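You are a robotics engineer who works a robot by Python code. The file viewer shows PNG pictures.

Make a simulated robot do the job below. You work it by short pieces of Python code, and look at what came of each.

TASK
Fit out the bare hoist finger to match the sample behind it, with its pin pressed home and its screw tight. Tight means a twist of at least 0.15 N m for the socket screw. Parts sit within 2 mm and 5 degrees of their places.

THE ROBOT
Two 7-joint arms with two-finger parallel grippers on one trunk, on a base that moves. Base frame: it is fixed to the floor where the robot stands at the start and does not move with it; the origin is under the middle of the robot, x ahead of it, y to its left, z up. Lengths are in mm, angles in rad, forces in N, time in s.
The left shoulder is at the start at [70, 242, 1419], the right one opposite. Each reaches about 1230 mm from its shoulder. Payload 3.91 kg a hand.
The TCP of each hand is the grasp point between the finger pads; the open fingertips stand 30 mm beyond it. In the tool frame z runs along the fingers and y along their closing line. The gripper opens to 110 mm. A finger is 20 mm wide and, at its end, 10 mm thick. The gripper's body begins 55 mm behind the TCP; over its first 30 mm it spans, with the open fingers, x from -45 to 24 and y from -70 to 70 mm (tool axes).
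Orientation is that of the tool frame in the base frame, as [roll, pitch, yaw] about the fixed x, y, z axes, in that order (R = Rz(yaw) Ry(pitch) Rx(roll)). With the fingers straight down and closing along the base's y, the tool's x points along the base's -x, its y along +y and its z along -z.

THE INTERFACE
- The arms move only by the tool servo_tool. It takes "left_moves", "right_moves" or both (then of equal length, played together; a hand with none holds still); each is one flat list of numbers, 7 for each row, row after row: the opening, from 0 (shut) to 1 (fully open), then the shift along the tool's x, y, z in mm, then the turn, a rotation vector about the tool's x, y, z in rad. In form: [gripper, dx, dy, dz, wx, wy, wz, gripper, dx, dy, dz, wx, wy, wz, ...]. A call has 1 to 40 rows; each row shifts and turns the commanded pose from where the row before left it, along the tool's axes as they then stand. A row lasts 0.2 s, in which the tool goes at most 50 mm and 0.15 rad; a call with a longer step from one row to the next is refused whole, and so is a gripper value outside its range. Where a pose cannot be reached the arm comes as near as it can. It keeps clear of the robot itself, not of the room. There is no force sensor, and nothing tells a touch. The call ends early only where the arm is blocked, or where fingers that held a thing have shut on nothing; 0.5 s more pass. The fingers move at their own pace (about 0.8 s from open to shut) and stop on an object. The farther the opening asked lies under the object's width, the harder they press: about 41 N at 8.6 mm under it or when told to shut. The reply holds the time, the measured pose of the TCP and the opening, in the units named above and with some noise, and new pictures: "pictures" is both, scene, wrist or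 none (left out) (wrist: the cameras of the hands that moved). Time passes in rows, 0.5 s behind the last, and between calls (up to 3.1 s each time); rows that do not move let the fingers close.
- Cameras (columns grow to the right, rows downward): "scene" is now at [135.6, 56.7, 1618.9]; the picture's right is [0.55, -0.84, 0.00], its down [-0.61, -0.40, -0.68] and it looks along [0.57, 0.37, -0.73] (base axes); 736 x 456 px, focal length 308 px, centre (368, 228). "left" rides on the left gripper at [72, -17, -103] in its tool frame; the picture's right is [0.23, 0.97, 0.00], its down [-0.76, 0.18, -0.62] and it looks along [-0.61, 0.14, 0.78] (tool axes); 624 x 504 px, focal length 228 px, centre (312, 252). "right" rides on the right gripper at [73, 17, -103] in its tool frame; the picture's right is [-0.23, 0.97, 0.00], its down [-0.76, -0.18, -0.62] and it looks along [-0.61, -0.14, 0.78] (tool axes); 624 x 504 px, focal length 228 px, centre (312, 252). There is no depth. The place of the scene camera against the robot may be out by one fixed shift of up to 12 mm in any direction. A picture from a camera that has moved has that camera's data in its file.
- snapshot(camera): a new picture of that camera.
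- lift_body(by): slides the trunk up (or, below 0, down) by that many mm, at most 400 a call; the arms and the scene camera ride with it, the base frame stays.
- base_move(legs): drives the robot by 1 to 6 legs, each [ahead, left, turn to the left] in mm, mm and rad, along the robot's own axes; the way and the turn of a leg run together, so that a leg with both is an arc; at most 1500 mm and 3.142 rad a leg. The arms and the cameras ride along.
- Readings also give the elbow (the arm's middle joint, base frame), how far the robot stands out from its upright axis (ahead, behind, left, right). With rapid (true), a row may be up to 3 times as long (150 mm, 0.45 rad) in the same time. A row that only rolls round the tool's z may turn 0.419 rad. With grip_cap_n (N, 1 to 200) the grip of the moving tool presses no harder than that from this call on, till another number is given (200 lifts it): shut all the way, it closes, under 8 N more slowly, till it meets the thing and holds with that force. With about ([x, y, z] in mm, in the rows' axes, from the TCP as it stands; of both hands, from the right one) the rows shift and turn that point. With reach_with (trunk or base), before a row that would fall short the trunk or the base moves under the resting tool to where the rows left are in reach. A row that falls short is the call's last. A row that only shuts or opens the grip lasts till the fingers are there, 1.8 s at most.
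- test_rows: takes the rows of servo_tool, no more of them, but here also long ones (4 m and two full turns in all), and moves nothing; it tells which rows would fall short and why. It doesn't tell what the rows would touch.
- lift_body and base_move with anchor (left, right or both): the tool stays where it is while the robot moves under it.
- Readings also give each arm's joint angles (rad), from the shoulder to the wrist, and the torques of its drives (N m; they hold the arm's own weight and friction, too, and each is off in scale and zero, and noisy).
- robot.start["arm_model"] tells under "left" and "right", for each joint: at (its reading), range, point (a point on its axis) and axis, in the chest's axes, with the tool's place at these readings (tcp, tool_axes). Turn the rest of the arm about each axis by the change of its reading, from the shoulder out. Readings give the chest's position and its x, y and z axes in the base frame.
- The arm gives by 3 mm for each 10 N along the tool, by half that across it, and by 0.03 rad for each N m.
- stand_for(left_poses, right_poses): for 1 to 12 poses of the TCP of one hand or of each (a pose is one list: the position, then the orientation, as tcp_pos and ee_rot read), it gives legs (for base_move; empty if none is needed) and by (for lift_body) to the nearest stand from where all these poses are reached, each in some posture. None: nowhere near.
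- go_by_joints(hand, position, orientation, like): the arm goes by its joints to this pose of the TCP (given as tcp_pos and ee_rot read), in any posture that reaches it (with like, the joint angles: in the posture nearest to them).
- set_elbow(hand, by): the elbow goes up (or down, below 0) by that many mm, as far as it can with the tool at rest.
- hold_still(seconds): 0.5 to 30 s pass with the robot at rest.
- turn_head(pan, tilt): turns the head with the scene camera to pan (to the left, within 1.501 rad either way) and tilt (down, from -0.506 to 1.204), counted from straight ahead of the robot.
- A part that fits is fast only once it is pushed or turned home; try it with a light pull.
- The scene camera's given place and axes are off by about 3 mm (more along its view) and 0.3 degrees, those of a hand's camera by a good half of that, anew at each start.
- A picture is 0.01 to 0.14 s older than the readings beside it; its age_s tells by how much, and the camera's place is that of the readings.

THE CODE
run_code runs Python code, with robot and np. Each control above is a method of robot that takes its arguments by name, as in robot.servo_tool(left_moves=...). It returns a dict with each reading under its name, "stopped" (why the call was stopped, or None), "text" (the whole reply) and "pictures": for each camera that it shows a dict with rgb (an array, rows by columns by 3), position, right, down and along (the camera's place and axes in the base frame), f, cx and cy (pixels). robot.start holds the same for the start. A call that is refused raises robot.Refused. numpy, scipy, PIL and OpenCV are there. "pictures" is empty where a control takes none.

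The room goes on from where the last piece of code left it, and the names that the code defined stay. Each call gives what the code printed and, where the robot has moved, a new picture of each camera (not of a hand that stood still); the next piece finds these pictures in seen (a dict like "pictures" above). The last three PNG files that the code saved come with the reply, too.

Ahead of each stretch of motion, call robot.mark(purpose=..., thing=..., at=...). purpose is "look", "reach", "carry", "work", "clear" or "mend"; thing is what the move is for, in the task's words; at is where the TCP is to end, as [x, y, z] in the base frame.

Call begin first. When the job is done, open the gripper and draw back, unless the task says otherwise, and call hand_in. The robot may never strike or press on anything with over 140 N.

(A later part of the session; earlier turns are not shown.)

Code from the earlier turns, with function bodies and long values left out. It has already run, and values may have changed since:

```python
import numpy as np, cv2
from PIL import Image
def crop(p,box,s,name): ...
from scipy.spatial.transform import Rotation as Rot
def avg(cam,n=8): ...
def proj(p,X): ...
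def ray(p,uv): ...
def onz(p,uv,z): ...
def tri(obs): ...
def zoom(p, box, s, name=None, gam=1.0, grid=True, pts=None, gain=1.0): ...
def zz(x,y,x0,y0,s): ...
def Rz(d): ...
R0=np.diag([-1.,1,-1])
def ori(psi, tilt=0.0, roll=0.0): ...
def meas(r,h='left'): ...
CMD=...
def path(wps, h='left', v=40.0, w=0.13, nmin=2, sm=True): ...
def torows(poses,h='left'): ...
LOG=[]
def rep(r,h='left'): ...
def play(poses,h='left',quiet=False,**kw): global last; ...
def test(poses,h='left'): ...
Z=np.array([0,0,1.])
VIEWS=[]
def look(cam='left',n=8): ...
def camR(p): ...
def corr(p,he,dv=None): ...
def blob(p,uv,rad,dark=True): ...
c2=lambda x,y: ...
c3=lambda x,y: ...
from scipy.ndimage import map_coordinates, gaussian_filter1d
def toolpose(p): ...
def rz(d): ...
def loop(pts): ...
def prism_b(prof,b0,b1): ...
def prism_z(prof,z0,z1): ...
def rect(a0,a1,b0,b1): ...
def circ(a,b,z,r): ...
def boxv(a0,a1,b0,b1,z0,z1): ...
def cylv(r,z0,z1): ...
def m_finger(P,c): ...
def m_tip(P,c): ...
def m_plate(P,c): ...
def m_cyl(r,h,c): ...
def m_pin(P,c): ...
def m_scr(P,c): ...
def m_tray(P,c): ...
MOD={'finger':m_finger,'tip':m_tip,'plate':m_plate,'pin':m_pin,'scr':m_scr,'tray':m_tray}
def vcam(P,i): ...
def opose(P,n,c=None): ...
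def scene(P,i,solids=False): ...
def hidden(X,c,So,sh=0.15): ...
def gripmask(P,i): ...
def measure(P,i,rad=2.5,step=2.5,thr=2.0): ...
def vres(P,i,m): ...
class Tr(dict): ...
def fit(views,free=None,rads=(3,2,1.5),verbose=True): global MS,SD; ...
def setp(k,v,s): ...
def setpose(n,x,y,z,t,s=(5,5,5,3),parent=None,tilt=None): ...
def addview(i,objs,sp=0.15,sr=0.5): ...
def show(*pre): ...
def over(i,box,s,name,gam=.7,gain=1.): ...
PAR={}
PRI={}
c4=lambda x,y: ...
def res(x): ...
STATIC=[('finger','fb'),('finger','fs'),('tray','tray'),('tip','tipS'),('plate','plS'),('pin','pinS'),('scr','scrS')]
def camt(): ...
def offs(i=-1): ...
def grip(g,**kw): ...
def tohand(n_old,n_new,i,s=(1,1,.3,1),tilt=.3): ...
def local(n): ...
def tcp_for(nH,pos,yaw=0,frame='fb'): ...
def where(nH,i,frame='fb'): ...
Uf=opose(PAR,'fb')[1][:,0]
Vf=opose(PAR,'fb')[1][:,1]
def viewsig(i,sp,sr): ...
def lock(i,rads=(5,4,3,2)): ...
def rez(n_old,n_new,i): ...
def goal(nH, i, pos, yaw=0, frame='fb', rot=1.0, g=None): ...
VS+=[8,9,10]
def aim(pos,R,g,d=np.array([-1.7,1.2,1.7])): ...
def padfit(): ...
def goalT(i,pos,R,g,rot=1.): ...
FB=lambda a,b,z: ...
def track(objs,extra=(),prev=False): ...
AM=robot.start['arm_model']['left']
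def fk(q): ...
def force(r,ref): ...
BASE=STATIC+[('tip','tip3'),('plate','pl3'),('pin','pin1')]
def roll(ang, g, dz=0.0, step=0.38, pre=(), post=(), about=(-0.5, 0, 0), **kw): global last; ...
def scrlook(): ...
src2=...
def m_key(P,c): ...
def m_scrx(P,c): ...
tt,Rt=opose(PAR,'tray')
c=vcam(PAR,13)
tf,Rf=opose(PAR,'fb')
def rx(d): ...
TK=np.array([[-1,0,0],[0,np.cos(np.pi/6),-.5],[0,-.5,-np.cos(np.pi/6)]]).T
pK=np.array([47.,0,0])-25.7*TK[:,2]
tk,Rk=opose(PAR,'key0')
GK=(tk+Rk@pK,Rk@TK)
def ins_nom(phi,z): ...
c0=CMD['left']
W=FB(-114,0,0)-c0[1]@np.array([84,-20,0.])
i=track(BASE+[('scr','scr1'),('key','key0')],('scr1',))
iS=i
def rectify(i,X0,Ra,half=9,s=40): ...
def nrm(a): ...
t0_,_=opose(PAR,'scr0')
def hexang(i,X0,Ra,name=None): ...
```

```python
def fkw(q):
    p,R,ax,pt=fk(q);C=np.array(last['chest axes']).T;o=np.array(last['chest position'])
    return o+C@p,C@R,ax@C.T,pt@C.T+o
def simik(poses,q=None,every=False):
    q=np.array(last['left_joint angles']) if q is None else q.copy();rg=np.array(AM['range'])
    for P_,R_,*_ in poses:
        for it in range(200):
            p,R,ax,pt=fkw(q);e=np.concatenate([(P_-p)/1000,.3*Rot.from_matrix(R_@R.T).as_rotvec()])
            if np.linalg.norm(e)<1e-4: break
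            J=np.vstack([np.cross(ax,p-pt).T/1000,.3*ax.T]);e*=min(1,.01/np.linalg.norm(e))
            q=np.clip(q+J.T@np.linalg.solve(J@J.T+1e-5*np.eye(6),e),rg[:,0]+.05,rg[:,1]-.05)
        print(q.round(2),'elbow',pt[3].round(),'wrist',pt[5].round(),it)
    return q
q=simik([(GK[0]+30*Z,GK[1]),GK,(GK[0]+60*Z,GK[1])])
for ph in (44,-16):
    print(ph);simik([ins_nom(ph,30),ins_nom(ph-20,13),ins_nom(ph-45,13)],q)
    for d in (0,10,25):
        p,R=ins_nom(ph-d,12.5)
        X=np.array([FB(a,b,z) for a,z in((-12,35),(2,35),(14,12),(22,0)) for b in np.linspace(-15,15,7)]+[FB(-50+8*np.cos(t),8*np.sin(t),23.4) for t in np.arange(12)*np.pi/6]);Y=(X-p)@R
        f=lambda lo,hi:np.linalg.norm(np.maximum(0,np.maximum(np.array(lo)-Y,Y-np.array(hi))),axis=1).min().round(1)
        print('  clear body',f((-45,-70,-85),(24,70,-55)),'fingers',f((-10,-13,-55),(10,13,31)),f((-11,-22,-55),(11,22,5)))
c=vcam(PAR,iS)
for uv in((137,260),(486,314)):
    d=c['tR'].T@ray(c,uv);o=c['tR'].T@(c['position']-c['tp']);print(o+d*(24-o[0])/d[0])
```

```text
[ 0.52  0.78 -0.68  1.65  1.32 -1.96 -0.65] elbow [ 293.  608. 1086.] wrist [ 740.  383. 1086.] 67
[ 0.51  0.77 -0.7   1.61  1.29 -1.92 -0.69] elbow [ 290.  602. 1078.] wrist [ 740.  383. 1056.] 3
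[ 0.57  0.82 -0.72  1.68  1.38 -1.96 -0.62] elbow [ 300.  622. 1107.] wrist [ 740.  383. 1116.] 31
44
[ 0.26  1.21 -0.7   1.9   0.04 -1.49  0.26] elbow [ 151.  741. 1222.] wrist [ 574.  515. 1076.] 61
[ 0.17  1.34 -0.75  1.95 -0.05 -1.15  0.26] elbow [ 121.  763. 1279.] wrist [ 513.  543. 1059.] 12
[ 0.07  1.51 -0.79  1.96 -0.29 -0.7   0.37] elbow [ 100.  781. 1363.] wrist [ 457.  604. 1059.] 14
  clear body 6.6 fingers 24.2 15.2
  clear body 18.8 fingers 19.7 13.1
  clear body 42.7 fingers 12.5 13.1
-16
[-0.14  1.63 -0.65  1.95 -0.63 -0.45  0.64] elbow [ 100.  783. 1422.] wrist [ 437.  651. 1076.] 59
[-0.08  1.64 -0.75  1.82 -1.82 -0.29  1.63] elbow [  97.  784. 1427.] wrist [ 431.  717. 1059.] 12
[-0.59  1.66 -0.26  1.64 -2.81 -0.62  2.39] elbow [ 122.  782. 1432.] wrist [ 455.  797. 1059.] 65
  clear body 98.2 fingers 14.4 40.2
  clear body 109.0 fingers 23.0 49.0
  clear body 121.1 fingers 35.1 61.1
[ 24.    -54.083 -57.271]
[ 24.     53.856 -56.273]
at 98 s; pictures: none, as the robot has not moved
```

```python
VS+=[41,iS];viewsig(41,.8,2);viewsig(iS,.8,2)
pre=GK[0]-24*GK[1][:,2]
r=play(path([aim(pre+22*Z-35*Uf+8*Vf,GK[1],.16),aim(pre,GK[1],.16)],v=35))
setpose('scr1',-114,0,10,0,s=(.03,.03,.1,0),parent='fb')
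BASE=STATIC+[('tip','tip3'),('plate','pl3'),('pin','pin1'),('scr','scr1')]
i=track(BASE+[('key','key0')]);VS.append(i);viewsig(i,.8,2)
fit(VS,rads=(1.5,1.2));show('he','K_','key0','S_','pin1','pl3','tip3')
c=vcam(PAR,i);tk,Rk=opose(PAR,'key0');print('grip point in tool',c['tR'].T@(tk+Rk@np.array([47,0,0.])-c['tp']),np.degrees(Rot.from_matrix(c['tR'].T@Rk@TK).as_rotvec()))
over(i,(0,0,624,330),2,'a.png');
```

```text
t 100.5 stop None pos [659.8 360.1 910.5] err [-2.647  2.691  0.247] roterr(mrad) [ 0.3 -1.   1. ] open 17.7
   q [0.667, 0.878, -0.93, 1.642, 1.445, -1.808, -0.63] tau [36.31, 20.33, 12.69, 8.15, -0.13, -0.29, -0.07]
view 53
res {53: (243, 0.14)}
v53_0=1.33(0.12) v53_1=-1.20(0.17) v53_2=0.60(0.07) v53_3=-0.70(1.07) v53_4=0.19(0.61) v53_5=0.95(0.41)
seen-cmd(fb) [-3.559  0.113  1.066] [-1.389  1.     3.164]
res {0: (432, 0.09), 2: (554, 0.14), 3: (709, 0.09), 4: (482, 0.1), 5: (493, 0.1), 6: (480, 0.1), 7: (196, 0.1), 8: (201, 0.11), 9: (221, 0.13), 10: (265, 0.15), 11: (257, 0.13), 12: (449, 0.08), 13: (445, 0.08), 14: (208, 0.14), 15: (271, 0.12), 19: (321, 0.1), 20: (297, 0.15), 33: (311, 0.14), 34: (244, 0.14), 41: (422, 0.16), 52: (303, 0.16), 53: (244, 0.09)}
he0=-0.59(0.12) he1=-0.60(0.15) he2=-0.81(0.18) he3=3.49(0.41) he4=-1.11(0.67) he5=-1.55(0.75)
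K_k=3.03(0.01) K_La=91.57(0.10) K_Ls=32.63(0.06) K_Rb=9.48(0.08)
key0_x=55.99(0.04) key0_y=-230.52(0.06) key0_z=15.90(0.07) key0_t=0.03(0.03)
S_r=6.61(0.03) S_h=7.26(0.11)
pin1_x=-49.92(0.07) pin1_y=0.11(0.06) pin1_z=9.95(0.15) pin1_t=0.00(0.00)
pl3_x=-49.94(0.08) pl3_y=0.38(0.05) pl3_z=0.00(0.03) pl3_t=-0.24(0.04)
tip3_x=0.33(0.10) tip3_y=0.57(0.06) tip3_z=-11.26(0.05) tip3_t=-0.17(0.18)
grip point in tool [-1.898 -1.374 49.916] [-0.094 -0.011  0.159]
at 100 s; pictures: scene, left, a.png
```

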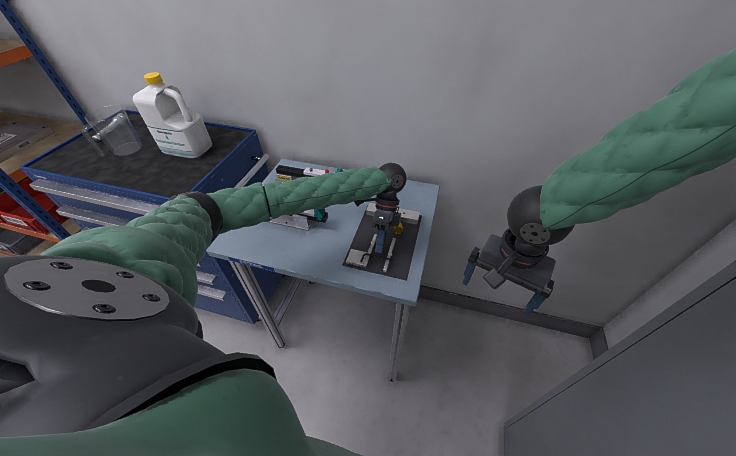

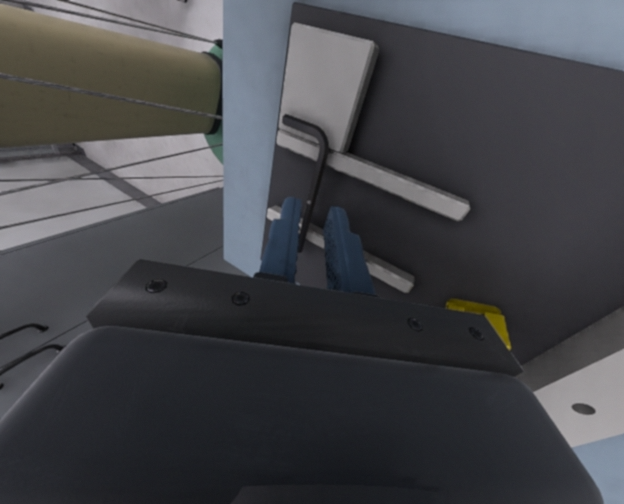

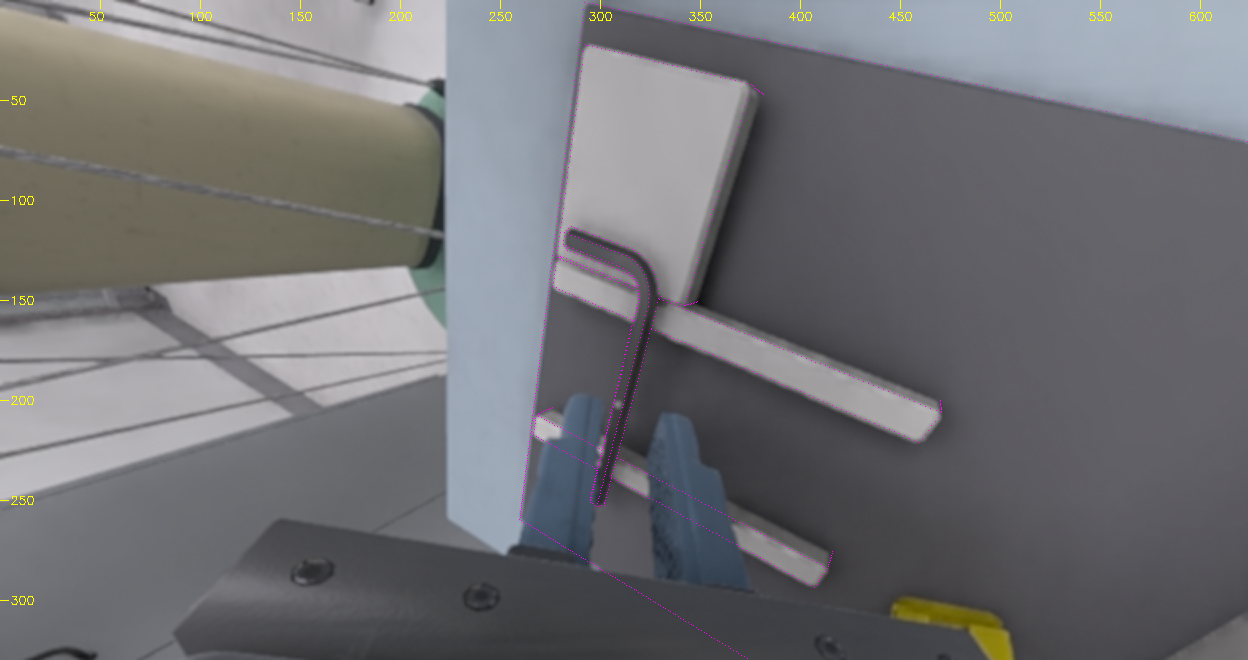

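```python
GK=(tk+Rk@pK,Rk@TK)
ps=path([goalT(i,GK[0]-0.2*GK[1][:,1],GK[1],.13,rot=0.5)],v=9)
r=play(ps+[[ps[-1][0],ps[-1][1],0]])
KCMD=list(CMD['left'])
setpose('key0b',PAR['key0_x'],PAR['key0_y'],PAR['key0_z'],0,s=(1,1,.7,1),parent='tray',tilt=3)
i=track(BASE+[('key','key0b')],extra=('key0b',));iK=i
c=vcam(PAR,i);tk,Rk=opose(PAR,'key0b');print('grip point in tool',c['tR'].T@(tk+Rk@np.array([47,0,0.])-c['tp']),np.degrees(Rot.from_matrix(c['tR'].T@Rk@TK).as_rotvec()))
over(i,(260,105,370,290),7,'a.png',gain=1.3);
```

```text
t 102.4 stop None pos [648.3 353.1 889.1] err [-1.784  1.529 -1.011] roterr(mrad) [ 1.6 -6.   3.1] open 5.3
   q [0.639, 0.876, -0.939, 1.655, 1.422, -1.775, -0.627] tau [36.26, 19.2, 12.5, 8.15, -0.02, -0.37, -0.04]
view 54
res {54: (234, 0.09)}
v54_0=-0.03(0.10) v54_1=-1.02(0.13) v54_2=-0.39(0.06) v54_3=0.31(0.95) v54_4=-1.10(0.59) v54_5=1.14(0.40)
key0b_x=56.08(0.13) key0b_y=-230.48(0.27) key0b_z=16.00(0.59) key0b_t=-0.11(0.25) key0b_rx=-0.43(0.60) key0b_ry=-0.15(0.61)
seen-cmd(fb) [-3.041 -0.568  0.677] [5.638 1.062 2.421]
grip point in tool [ 0.583  0.195 24.862] [ 0.802 -0.037  0.267]
at 102 s; pictures: scene, left, a.png
```

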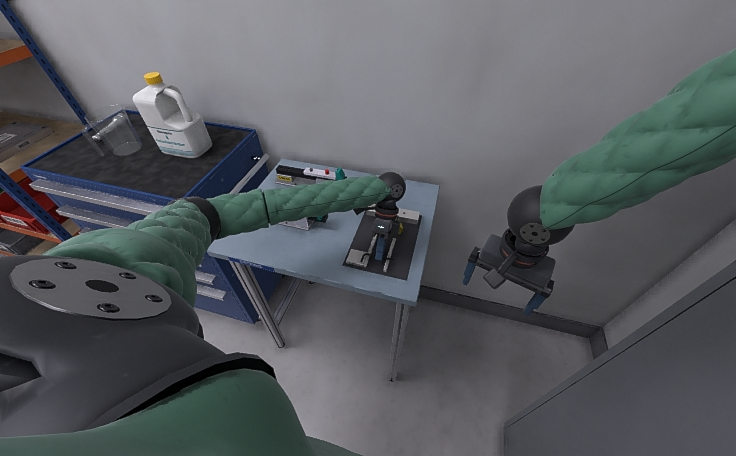

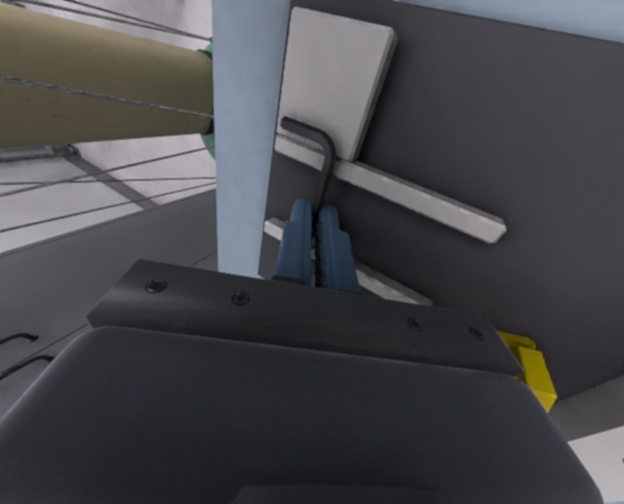

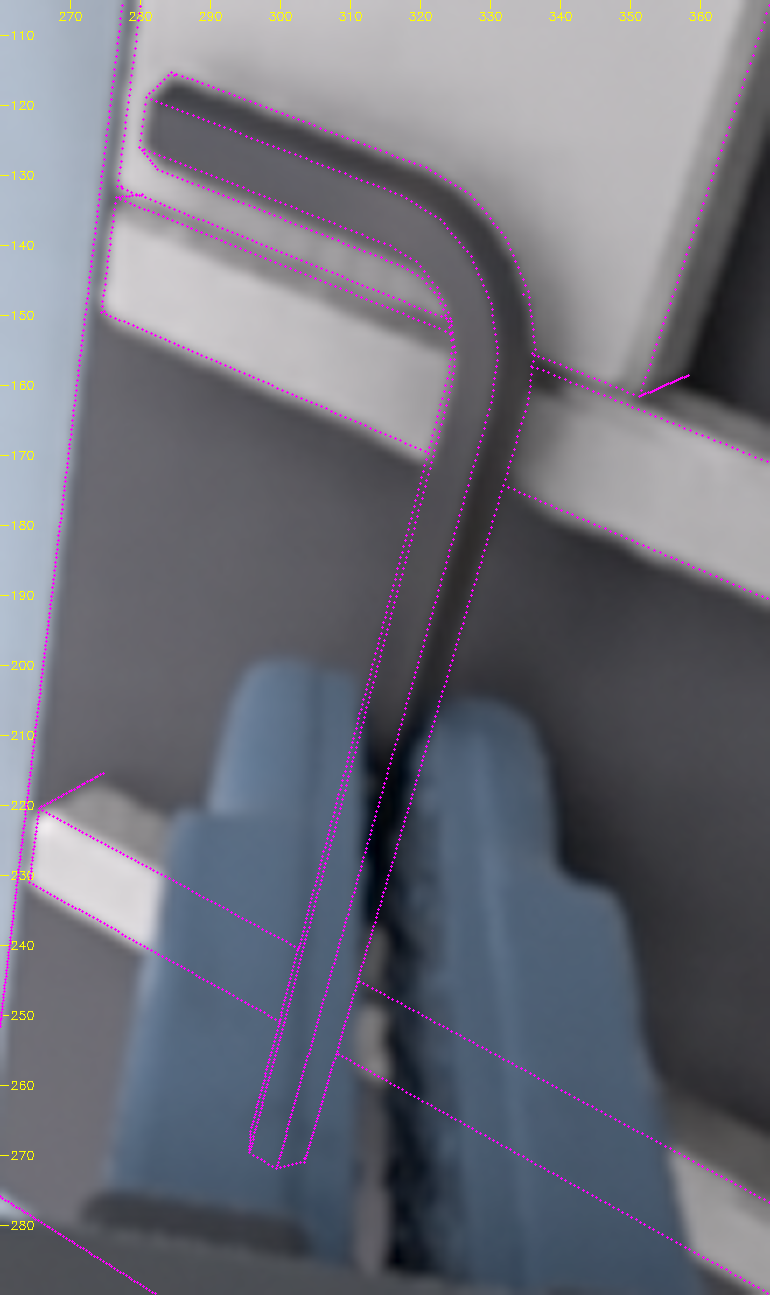

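```python
setpose('key0b',PAR['key0_x'],PAR['key0_y'],PAR['key0_z'],0,s=(1,1,.1,1),parent='tray',tilt=.1)
fit([iK],free=lambda k:k.startswith(('v%d_'%iK,'key0b')),rads=(1.5,1.2))
c=vcam(PAR,iK);tk,Rk=opose(PAR,'key0b');Rh=c['tR']@R0
g=Rh.T@(tk+Rk@np.array([47,0,0.])-c['tp']);rv=np.degrees(Rot.from_matrix(Rh.T@Rk@rx(-30)).as_rotvec());print(g,rv)
setpose('kd',*g,rv[2],s=(.3,.1,.15,.3),parent='hand');setp('kd_rx',rv[0],.7);setp('kd_ry',rv[1],.5)
setpose('keyH',-47,0,0,0,s=(0,0,0,0),parent='kd');setp('keyH_rx',30,0);setp('keyH_ry',0,0)
setpose('ktip',0,-PAR['K_Ls'],0,0,s=(0,0,0,0),parent='keyH');setp('ktip_rx',-90,0);setp('ktip_ry',0,0)
def local(n): return opose(PAR,n,{'tp':np.zeros(3),'tR':R0})
tf,Rf=opose(PAR,'fb');PHI=44.
def slerp(A,B,f): return A@Rot.from_rotvec(f*Rot.from_matrix(A.T@B).as_rotvec()).as_matrix()
c0=CMD['left'];E1=aim(*tcp_for('ktip',(-104,-6,52),PHI),0);E2=aim(*tcp_for('ktip',(-114,0,40),PHI),0);E3=aim(*tcp_for('ktip',(-114,0,25),PHI),0)
s1=c0[0]+35*Z;mid=s1+.3*(E1[0]-s1);mid[2]=tf[2]+75
ps=path([(s1,c0[1],0),(mid,slerp(c0[1],E1[1],.33),0),E1,E2,E3],v=26,w=.12)
th,_=local('ktip')
for p_,R_,_ in ps: print((Rf.T@(p_+R_@R0@th-tf)).round(),(Rf.T@(p_+R_@np.array([-45,-54,-55.])-tf)).round())
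rr=test(ps)
robot.mark(purpose='carry',thing='hex key',at=tcp_for('ktip',(-114,0,13),PHI)[0].round().tolist())
r=play(ps)
OBJ=BASE+[('key','keyH')]
i=track(OBJ,('kd',));where('ktip',i)
over(i,(0,0,624,330),2,'a.png');over(i,(240,85,345,175),12,'b.png');
```

```text
res {54: (233, 0.09)}
[ -0.558   0.269 -25.049] [-0.393  0.066 -0.162]
[ 181. -122.  -26.] [274. -97.  70.]
[ 181. -122.   -5.] [274. -97.  91.]
[ 166. -117.    5.] [262. -97. 100.]
[ 150. -111.   14.] [248. -96. 107.]
[ 134. -105.   23.] [235. -95. 113.]
[117. -98.  32.] [222. -93. 119.]
[100. -91.  41.] [208. -90. 124.]
[ 81. -83.  41.] [192. -86. 119.]
[ 61. -75.  41.] [175. -81. 114.]
[ 41. -66.  41.] [159. -75. 109.]
[ 21. -58.  42.] [142. -68. 104.]
[  1. -49.  43.] [124. -60.  99.]
[-19. -40.  44.] [107. -51.  93.]
[-40. -32.  45.] [ 89. -42.  88.]
[-60. -23.  46.] [ 70. -32.  84.]
[-81. -14.  48.] [ 51. -21.  79.]
[-102.   -5.   50.] [ 32. -10.  76.]
[-112.    1.   35.] [21. -4. 60.]
[-112.    1.   23.] [21. -4. 48.]
every row is in reach
t 106.6 stop None pos [654.7 658.7 974.3] err [-0.805  0.14   0.312] roterr(mrad) [ 2.2 -3.4  1.1] open 5.3
   q [0.45, 1.278, -0.963, 1.916, 0.073, -1.501, 0.37] tau [22.93, 32.68, 12.88, 5.78, -1.22, -0.44, -0.1]
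view 55
res {55: (273, 0.19)}
v55_0=-0.32(0.10) v55_1=-0.17(0.13) v55_2=0.69(0.08) v55_3=-0.04(0.59) v55_4=1.44(0.78) v55_5=-3.44(0.66)
kd_x=-0.66(0.06) kd_y=0.29(0.06) kd_z=-25.05(0.15) kd_t=-0.14(0.12) kd_rx=-0.37(0.38) kd_ry=-0.01(0.35)
seen-cmd(fb) [-1.577  0.142  0.012] [ 0.663  2.312 -2.352]
ktip in fb [-114.171    1.561   23.39 ] [ 0.131  0.068 43.809]
at 107 s; pictures: scene, left, a.png, b.png
```

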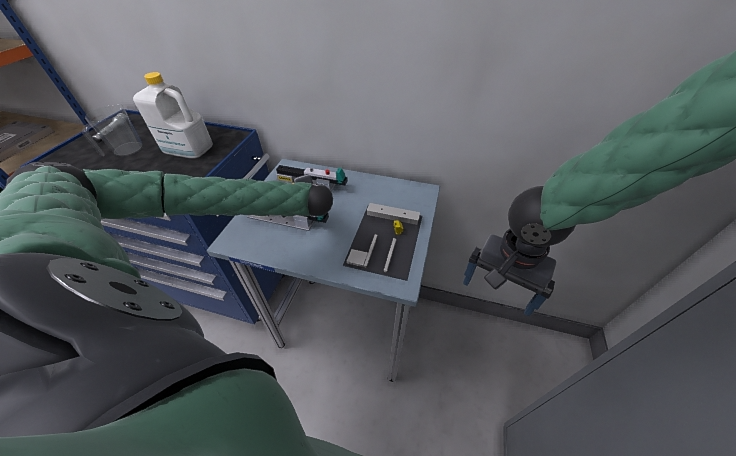

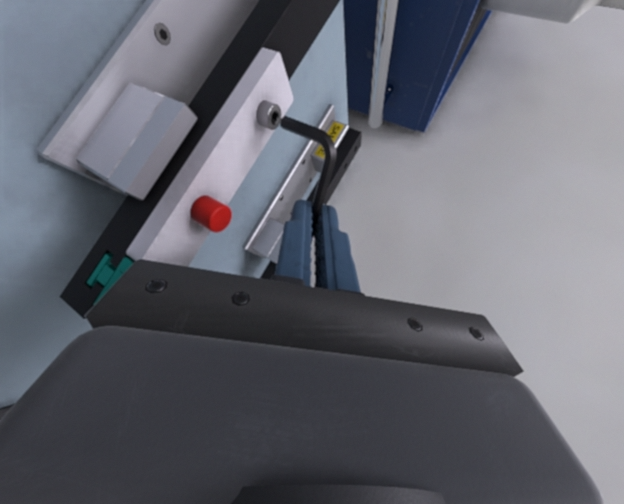

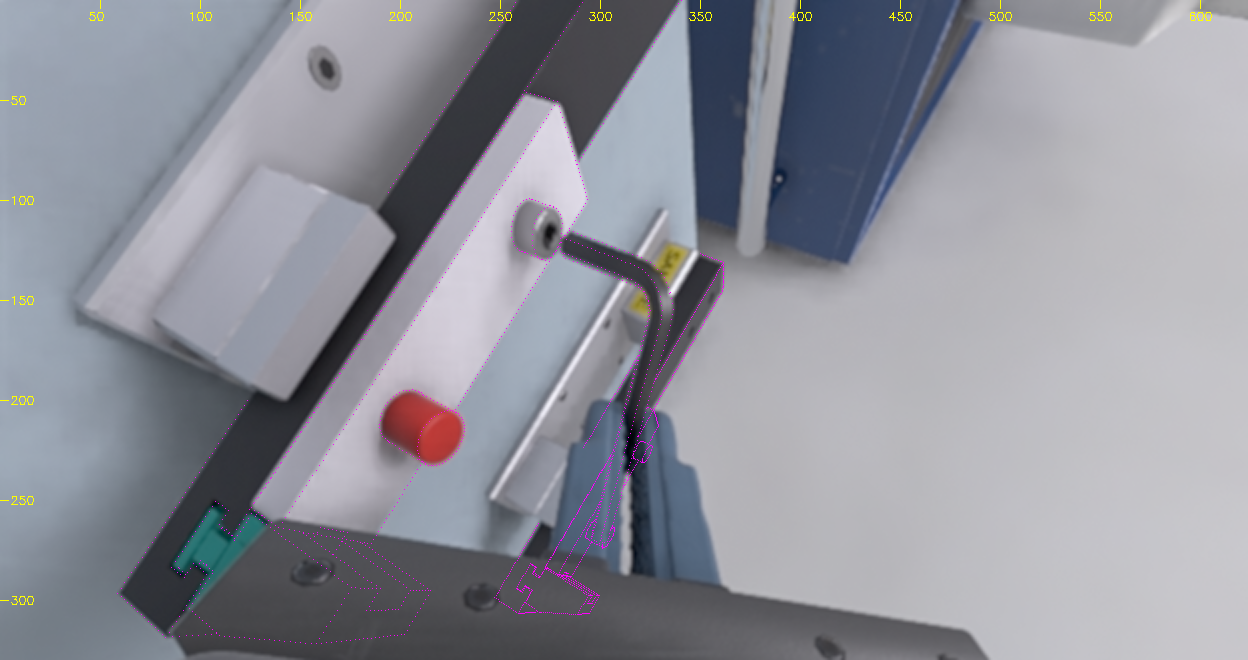

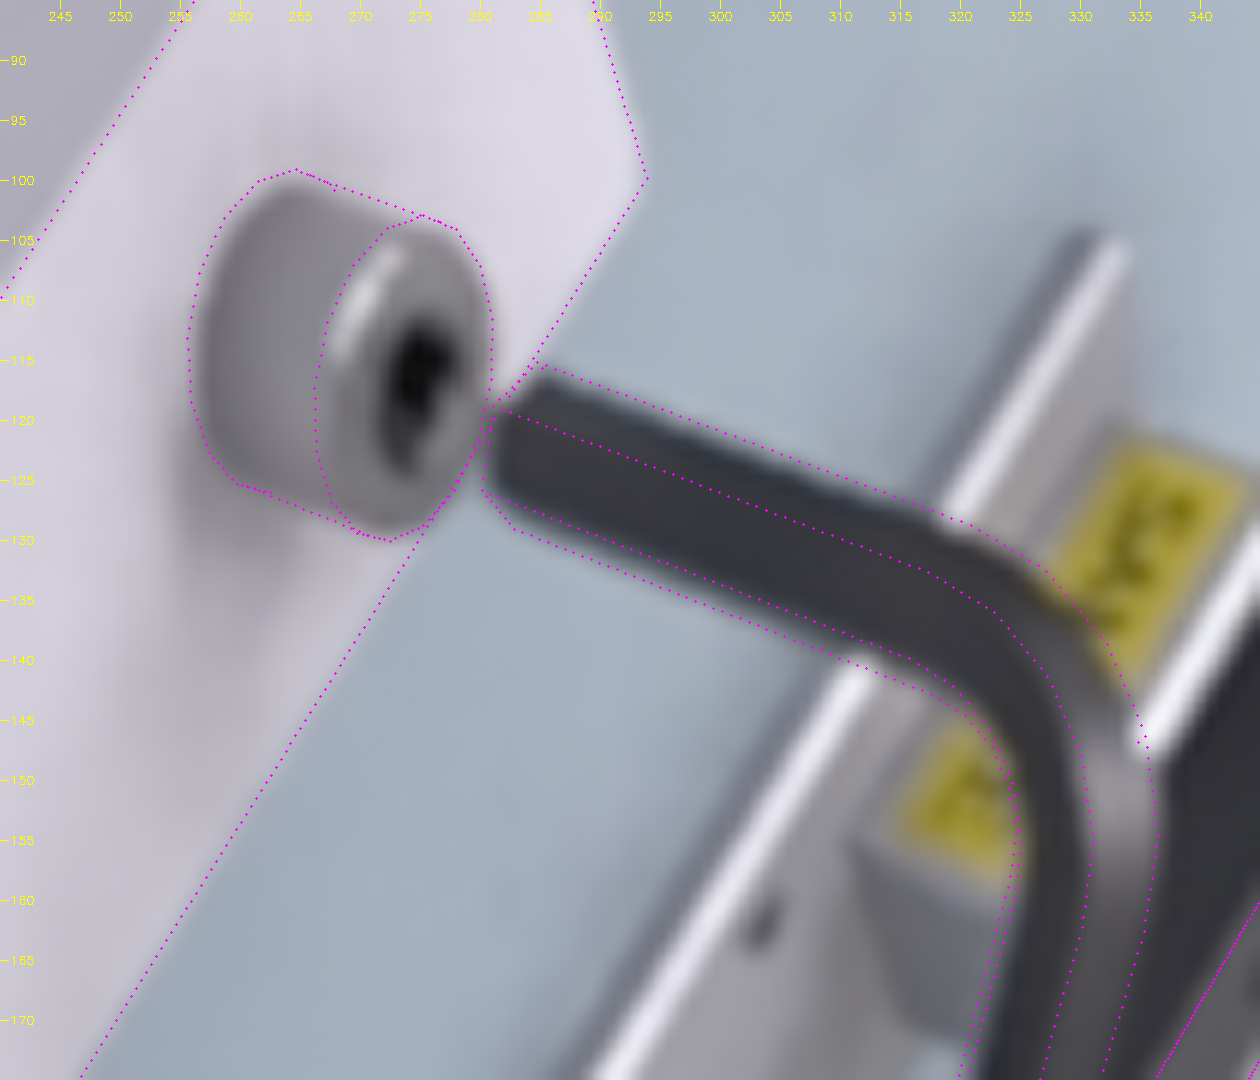

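```python
VS.append(i);viewsig(i,.8,2);fit(VS,rads=(1.5,1.2));show('kd','S_','scr1','pin1','pl3','tip3');where('ktip',i)
ref=np.array(last['left_joint torques'])
r=play([list(goal('ktip',i,q,PHI,rot=0)) for q in ((-113.9,0.5,21.3),(-113.9,0.25,19.3))])
i=track(OBJ);where('ktip',i);ref=(ref+last['left_joint torques'])/2
over(i,(245,90,315,150),14,'a.png');
```

```text
res {0: (432, 0.1), 2: (534, 0.15), 3: (690, 0.09), 4: (466, 0.1), 5: (485, 0.11), 6: (470, 0.1), 7: (196, 0.1), 8: (201, 0.11), 9: (221, 0.13), 10: (264, 0.15), 11: (258, 0.13), 12: (439, 0.08), 13: (435, 0.08), 14: (209, 0.15), 15: (272, 0.13), 19: (321, 0.09), 20: (280, 0.14), 33: (314, 0.15), 34: (234, 0.14), 41: (420, 0.19), 52: (308, 0.14), 53: (244, 0.09), 55: (279, 0.09)}
kd_x=-0.66(0.12) kd_y=0.29(0.08) kd_z=-25.05(0.15) kd_t=-0.14(0.13) kd_rx=-0.34(0.40) kd_ry=0.00(0.36)
S_r=6.60(0.02) S_h=7.52(0.09)
scr1_x=-113.99(0.03) scr1_y=0.02(0.03) scr1_z=10.03(0.07) scr1_t=0.00(0.00)
pin1_x=-49.99(0.05) pin1_y=-0.00(0.05) pin1_z=9.85(0.09) pin1_t=0.00(0.00)
pl3_x=-50.07(0.07) pl3_y=0.13(0.04) pl3_z=-0.02(0.03) pl3_t=-0.29(0.04)
tip3_x=0.41(0.08) tip3_y=0.33(0.06) tip3_z=-11.28(0.05) tip3_t=-0.08(0.17)
ktip in fb [-114.208    1.362   23.427] [ 0.191  0.08  43.907]
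t 107.2 stop None pos [652.3 657.3 970.9] err [-2.234 -0.637  1.039] roterr(mrad) [ 1.4 -0.7  1. ] open 5.3
   q [0.447, 1.276, -0.965, 1.915, 0.07, -1.501, 0.375] tau [22.58, 32.09, 12.42, 5.58, -1.33, -0.44, -0.06]
view 56
res {56: (254, 0.11)}
v56_0=0.91(0.10) v56_1=-0.24(0.12) v56_2=0.04(0.08) v56_3=1.95(0.56) v56_4=0.03(0.76) v56_5=-2.41(0.60)
seen-cmd(fb) [-1.491 -1.204  0.511] [ 0.917  1.673 -0.701]
ktip in fb [-113.74    -1.034   19.759] [ 0.153  0.041 43.918]
at 107 s; pictures: scene, left, a.png
```

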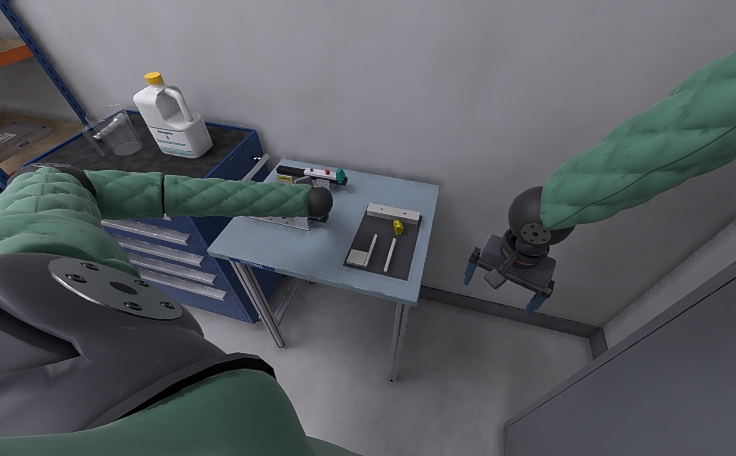

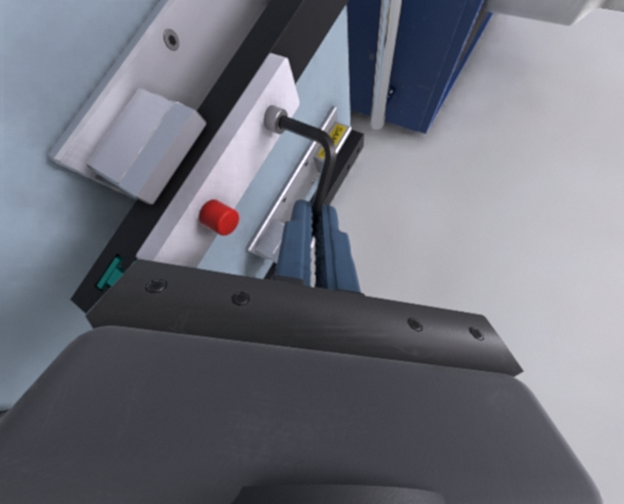

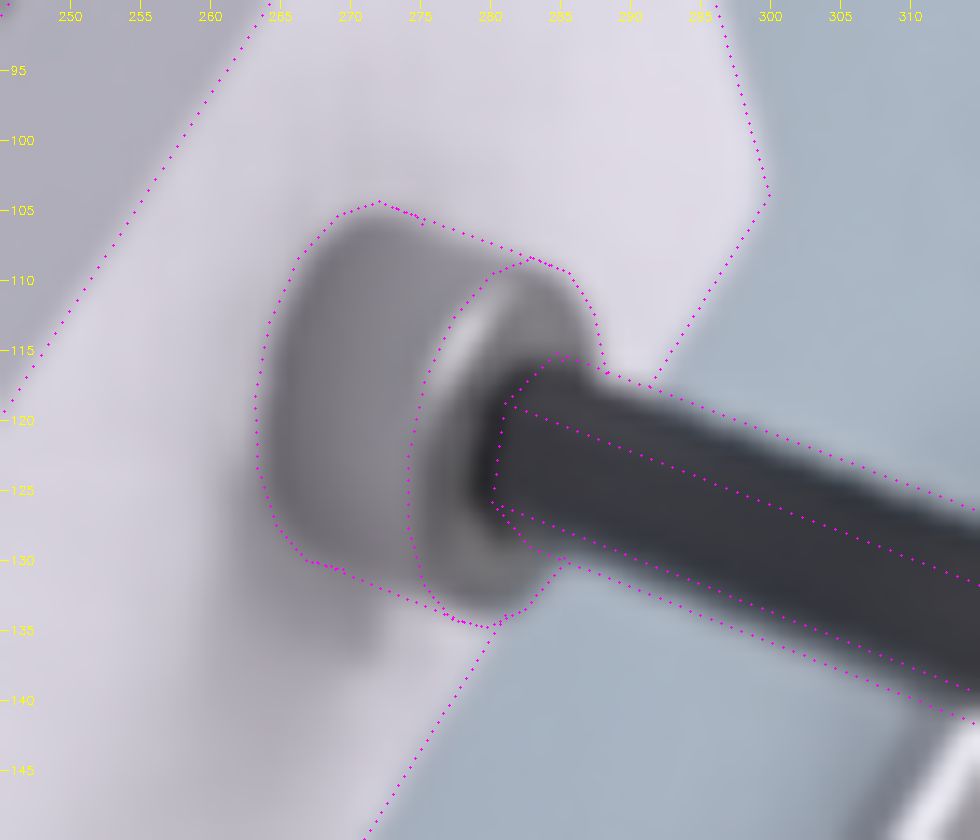

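```python
r=play([list(goal('ktip',i,q,PHI,rot=0)) for q in ((-114,-0.05,19.2),(-114,0,18.4))])
i=track(OBJ);where('ktip',i);print('F',Rf.T@force(last,ref))
over(i,(245,90,315,150),14,'a.png');
```

```text
t 107.8 stop None pos [653.7 657.9 968.9] err [-1.744 -0.592  0.398] roterr(mrad) [ 1.4 -0.7  1. ] open 5.3
   q [0.445, 1.274, -0.965, 1.913, 0.07, -1.499, 0.375] tau [23.03, 31.6, 12.53, 5.89, -1.36, -0.31, -0.07]
view 57
res {57: (257, 0.11)}
v57_0=0.67(0.10) v57_1=-0.20(0.12) v57_2=1.47(0.08) v57_3=0.33(0.56) v57_4=-0.20(0.75) v57_5=-2.31(0.61)
seen-cmd(fb) [-1.518 -1.912  0.851] [ 0.511  1.865 -0.45 ]
ktip in fb [-114.031   -0.738   18.756] [ 0.135  0.061 43.932]
F [-0.565 -0.395  0.011]
at 108 s; pictures: scene, a.png
```

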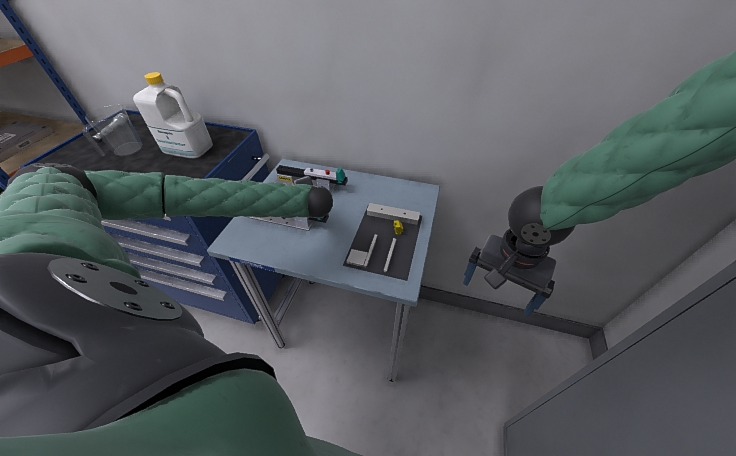

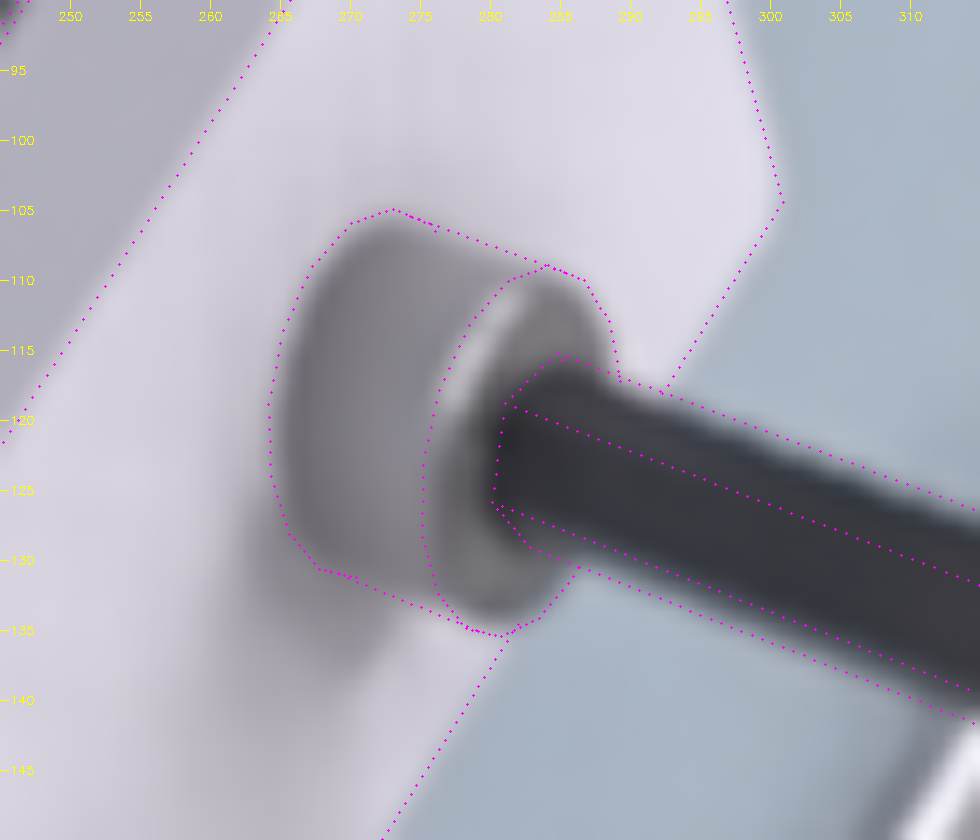

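```python
ref=(2*ref+last['left_joint torques'])/3
r=play([list(goal('ktip',i,q,PHI,rot=0)) for q in ((-114,0.05,18.6),(-114,0.05,17.6),(-114,0.05,16.4))])
i=track(OBJ);where('ktip',i);print('F',Rf.T@force(last,ref))
over(i,(245,90,315,150),14,'a.png');
```

```text
t 108.7 stop None pos [653.4 658.7 965.6] err [-2.806  0.005 -0.545] roterr(mrad) [ 1.4 -0.7  1. ] open 5.3
   q [0.445, 1.271, -0.965, 1.908, 0.066, -1.496, 0.375] tau [22.68, 32.72, 12.41, 5.66, -1.23, -0.31, -0.11]
view 58
res {58: (253, 0.12)}
v58_0=1.28(0.10) v58_1=0.90(0.12) v58_2=0.85(0.08) v58_3=1.20(0.56) v58_4=1.42(0.75) v58_5=-1.66(0.62)
seen-cmd(fb) [-1.739 -1.663  0.835] [ 0.886  2.154 -0.647]
ktip in fb [-114.237    0.325   16.392] [ 0.162  0.068 43.921]
F [ 0.106 -0.252  0.439]
at 109 s; pictures: scene, a.png
```

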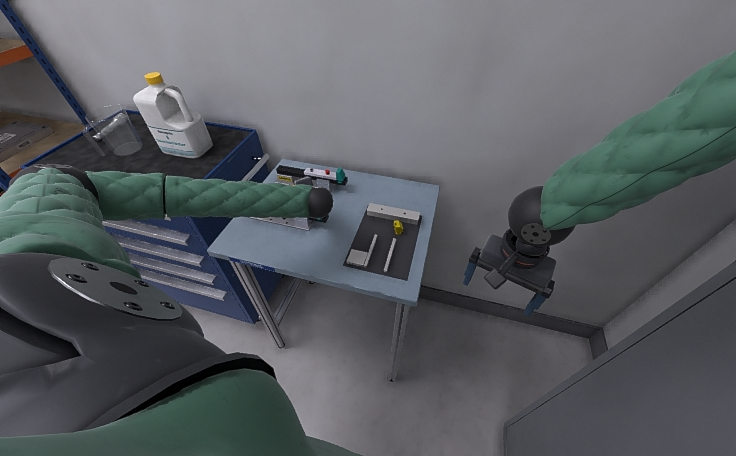

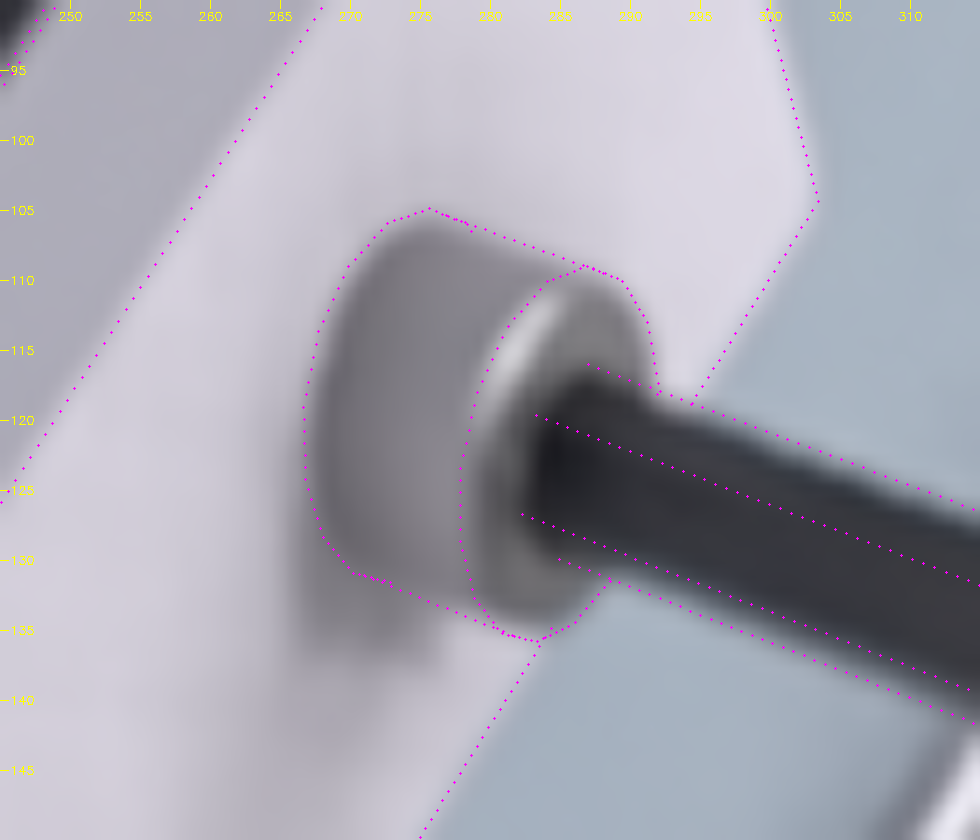

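```python
ref=(3*ref+last['left_joint torques'])/4;QREF=np.array(last['left_joint angles'])
KD0={k:PAR[k] for k in PAR if k.startswith('kd')}
r=play([list(goal('ktip',i,q,PHI,rot=0)) for q in ((-114.05,0.1,15.2),(-114.05,0.1,14),(-114.05,0.1,12.9))])
for k,s_ in dict(kd_x=.5,kd_y=.1,kd_z=.3,kd_t=.5,kd_rx=2,kd_ry=3).items(): setp(k,KD0[k],s_)
i=track(OBJ,('kd',));where('ktip',i);print('F',Rf.T@force(last,ref))
over(i,(245,90,345,180),12,'a.png');
```

```text
t 109.5 stop None pos [652.8 657.4 963.4] err [-3.247 -1.05   0.747] roterr(mrad) [ 3.1 -1.7 -1.9] open 5.3
   q [0.442, 1.267, -0.967, 1.904, 0.061, -1.494, 0.379] tau [21.99, 31.25, 11.8, 6.07, -0.87, -0.49, -0.11]
view 59
res {59: (250, 0.12)}
v59_0=0.38(0.10) v59_1=0.19(0.12) v59_2=0.74(0.08) v59_3=0.86(0.56) v59_4=-0.39(0.74) v59_5=-0.43(0.63)
kd_x=-0.65(0.12) kd_y=0.32(0.07) kd_z=-25.04(0.28) kd_t=-0.12(0.14) kd_rx=0.22(1.14) kd_ry=0.41(0.70)
seen-cmd(fb) [-1.719 -1.688  1.074] [ 2.103  2.852 -2.492]
ktip in fb [-114.181    0.177   13.339] [ 0.712  0.476 44.179]
F [-0.343  1.718  0.812]
at 110 s; pictures: scene, left, a.png
```

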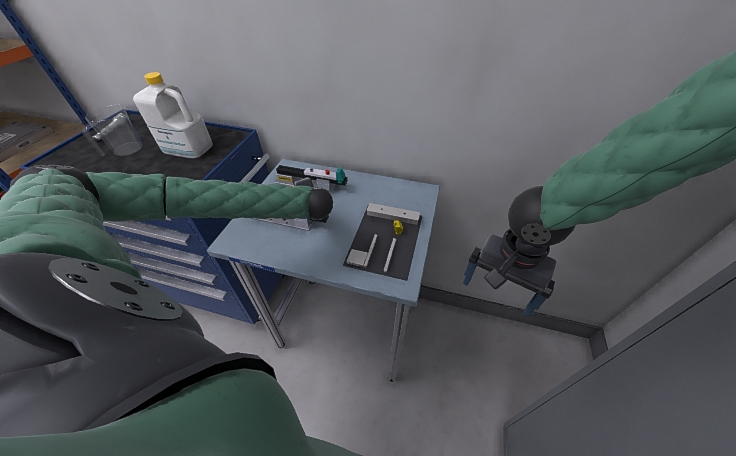

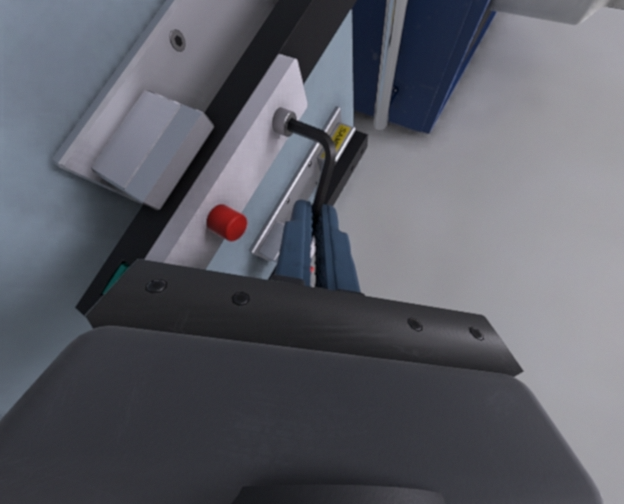

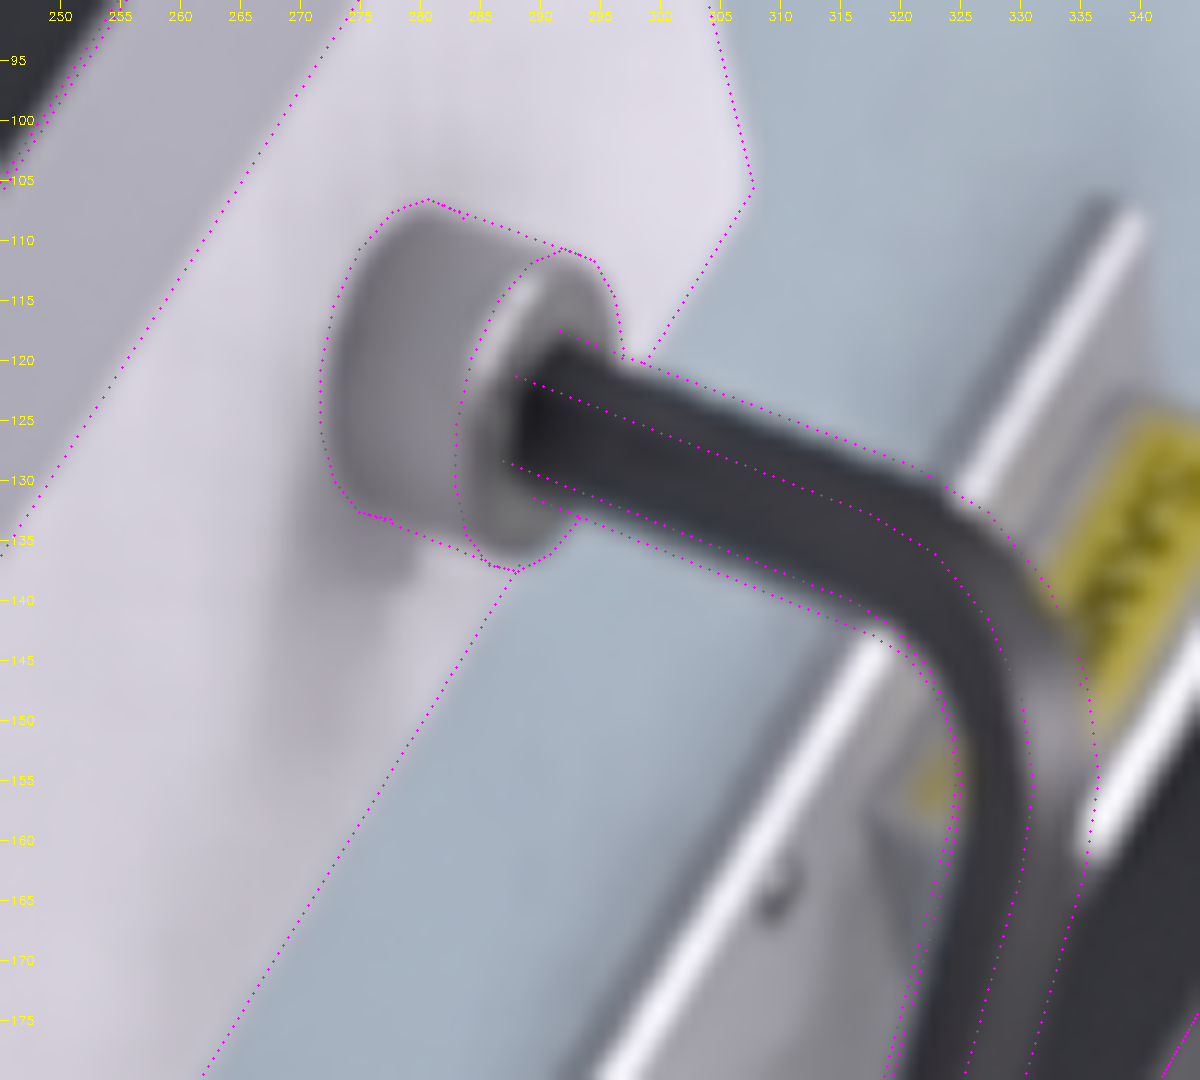

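```python
def gfeat(q):
    R=np.eye(3);t=np.zeros(3);ax=[];pt=[];Rs=[]
    for j in range(7):
        a=np.array(AM['axis'][j]);p=np.array(AM['point'][j])/1000;ax.append(R@a);pt.append(R@p+t)
        Q=Rot.from_rotvec(a/np.linalg.norm(a)*(q[j]-AM['at'][j])).as_matrix();t=t+R@(p-Q@p);R=R@Q;Rs.append(R)
    return [np.concatenate([np.cross(Z,ax[j])@Rs[k] for k in range(j,7)]+[[.3]]) for j in range(7)]
free=[l[2] for l in LOG if l[2]['time_s']<12 or 15<l[2]['time_s']<26 or 29<l[2]['time_s']<32 or 35<l[2]['time_s']<38 or 47<l[2]['time_s']<50.5 or 55<l[2]['time_s']<57 or (60<l[2]['time_s']<96 and l[2]['left_opening']>20) or 96<l[2]['time_s']<101 or 106<l[2]['time_s']<109]
GW=[];GS_=[]
for j in range(7):
    A=np.array([gfeat(r_['left_joint angles'])[j] for r_ in free]);b=np.array([r_['left_joint torques'][j] for r_ in free])
    w=np.linalg.solve(A.T@A+np.eye(A.shape[1])*3e-3,A.T@b);GW.append(w);GS_.append(np.std(A@w-b)*1.2)
GS_=np.array(GS_);print(len(free),GS_)
def wrench(r):
    q=r['left_joint angles'];d=np.array(r['left_joint torques'])-[f@w for f,w in zip(gfeat(q),GW)]
    p,R,ax,pt=fkw(q);X=p+R@R0@local('ktip')[0];J=np.hstack([np.cross(ax,X-pt)/1000,ax])@np.kron(np.eye(2),Rf)
    H=J.T@(J/GS_[:,None]**2)+np.diag([1/15**2]*3+[1/.3**2]*2+[1/2.**2]);w=-np.linalg.solve(H,J.T@(d/GS_**2))
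    print('dtau',d.round(2),'wrench',w.round(2),'sd Mz',np.sqrt(np.linalg.inv(H)[5,5]).round(2));return w
wrench(last)
IK0=i;K0=[x for x in CMD['left']];c=vcam(PAR,i);AX=FB(-114,0,0)-(c['tp']-K0[0])
def swing(d,push=0.):
    Q=rz(-d);return [AX+Q@(K0[0]-AX)+push*(Rf@rz(PHI-d-90)[:,0]),Q@K0[1],0]
robot.mark(purpose='work',thing='socket screw',at=swing(20)[0].round().tolist())
r=play([swing(d) for d in (2,6,10,14,18,20)])
def keylook():
    for k,s_ in dict(kd_x=.5,kd_y=.1,kd_z=.7,kd_t=1,kd_rx=3,kd_ry=5).items(): PRI[k]=(PAR[k],s_)
    i=track(OBJ,('kd',));fit([i],free=lambda k:k.startswith('kd'),rads=(4,3,2,1.5,1.2));show('kd');where('ktip',i);wrench(last);return i
i=keylook();over(i,(245,90,345,215),10,'a.png');
```

```text
33 [0.466 0.395 0.269 0.22  0.073 0.074 0.049]
dtau [-0.93 -0.99 -0.73  0.26  0.41 -0.12 -0.03] wrench [-0.92  0.77  0.87  0.15 -0.13 -0.18] sd Mz 0.17
t 111.1 stop None pos [638.9 651.6 962.8] err [-0.813  1.288  0.147] roterr(mrad) [ -1.2 -13.7   3.2] open 5.4
   q [0.377, 1.393, -1.005, 1.977, -0.068, -1.168, 0.365] tau [13.79, 32.67, 7.29, 6.74, -0.01, -0.4, -0.5]
view 60
res {60: (262, 0.11)}
v60_0=0.99(0.10) v60_1=-0.49(0.10) v60_2=0.38(0.10) v60_3=-1.06(0.60) v60_4=-1.20(0.51) v60_5=-2.76(0.53)
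kd_x=-0.75(0.16) kd_y=0.31(0.08) kd_z=-25.09(0.57) kd_t=0.80(0.17) kd_rx=0.31(1.22) kd_ry=3.74(0.78)
seen-cmd(fb) [-2.928  0.907  0.965] [11.823 -8.976  1.656]
res {60: (262, 0.11)}
kd_x=-0.75(0.16) kd_y=0.31(0.08) kd_z=-25.08(0.57) kd_t=0.80(0.17) kd_rx=0.30(1.22) kd_ry=3.73(0.78)
ktip in fb [-114.169    0.324   13.3  ] [ 0.988  0.447 27.761]
dtau [-4.15 -2.52 -4.    1.    1.31 -0.04 -0.42] wrench [-1.38  4.24  3.53  0.48 -0.57 -0.  ] sd Mz 0.17
at 111 s; pictures: scene, left, a.png
```

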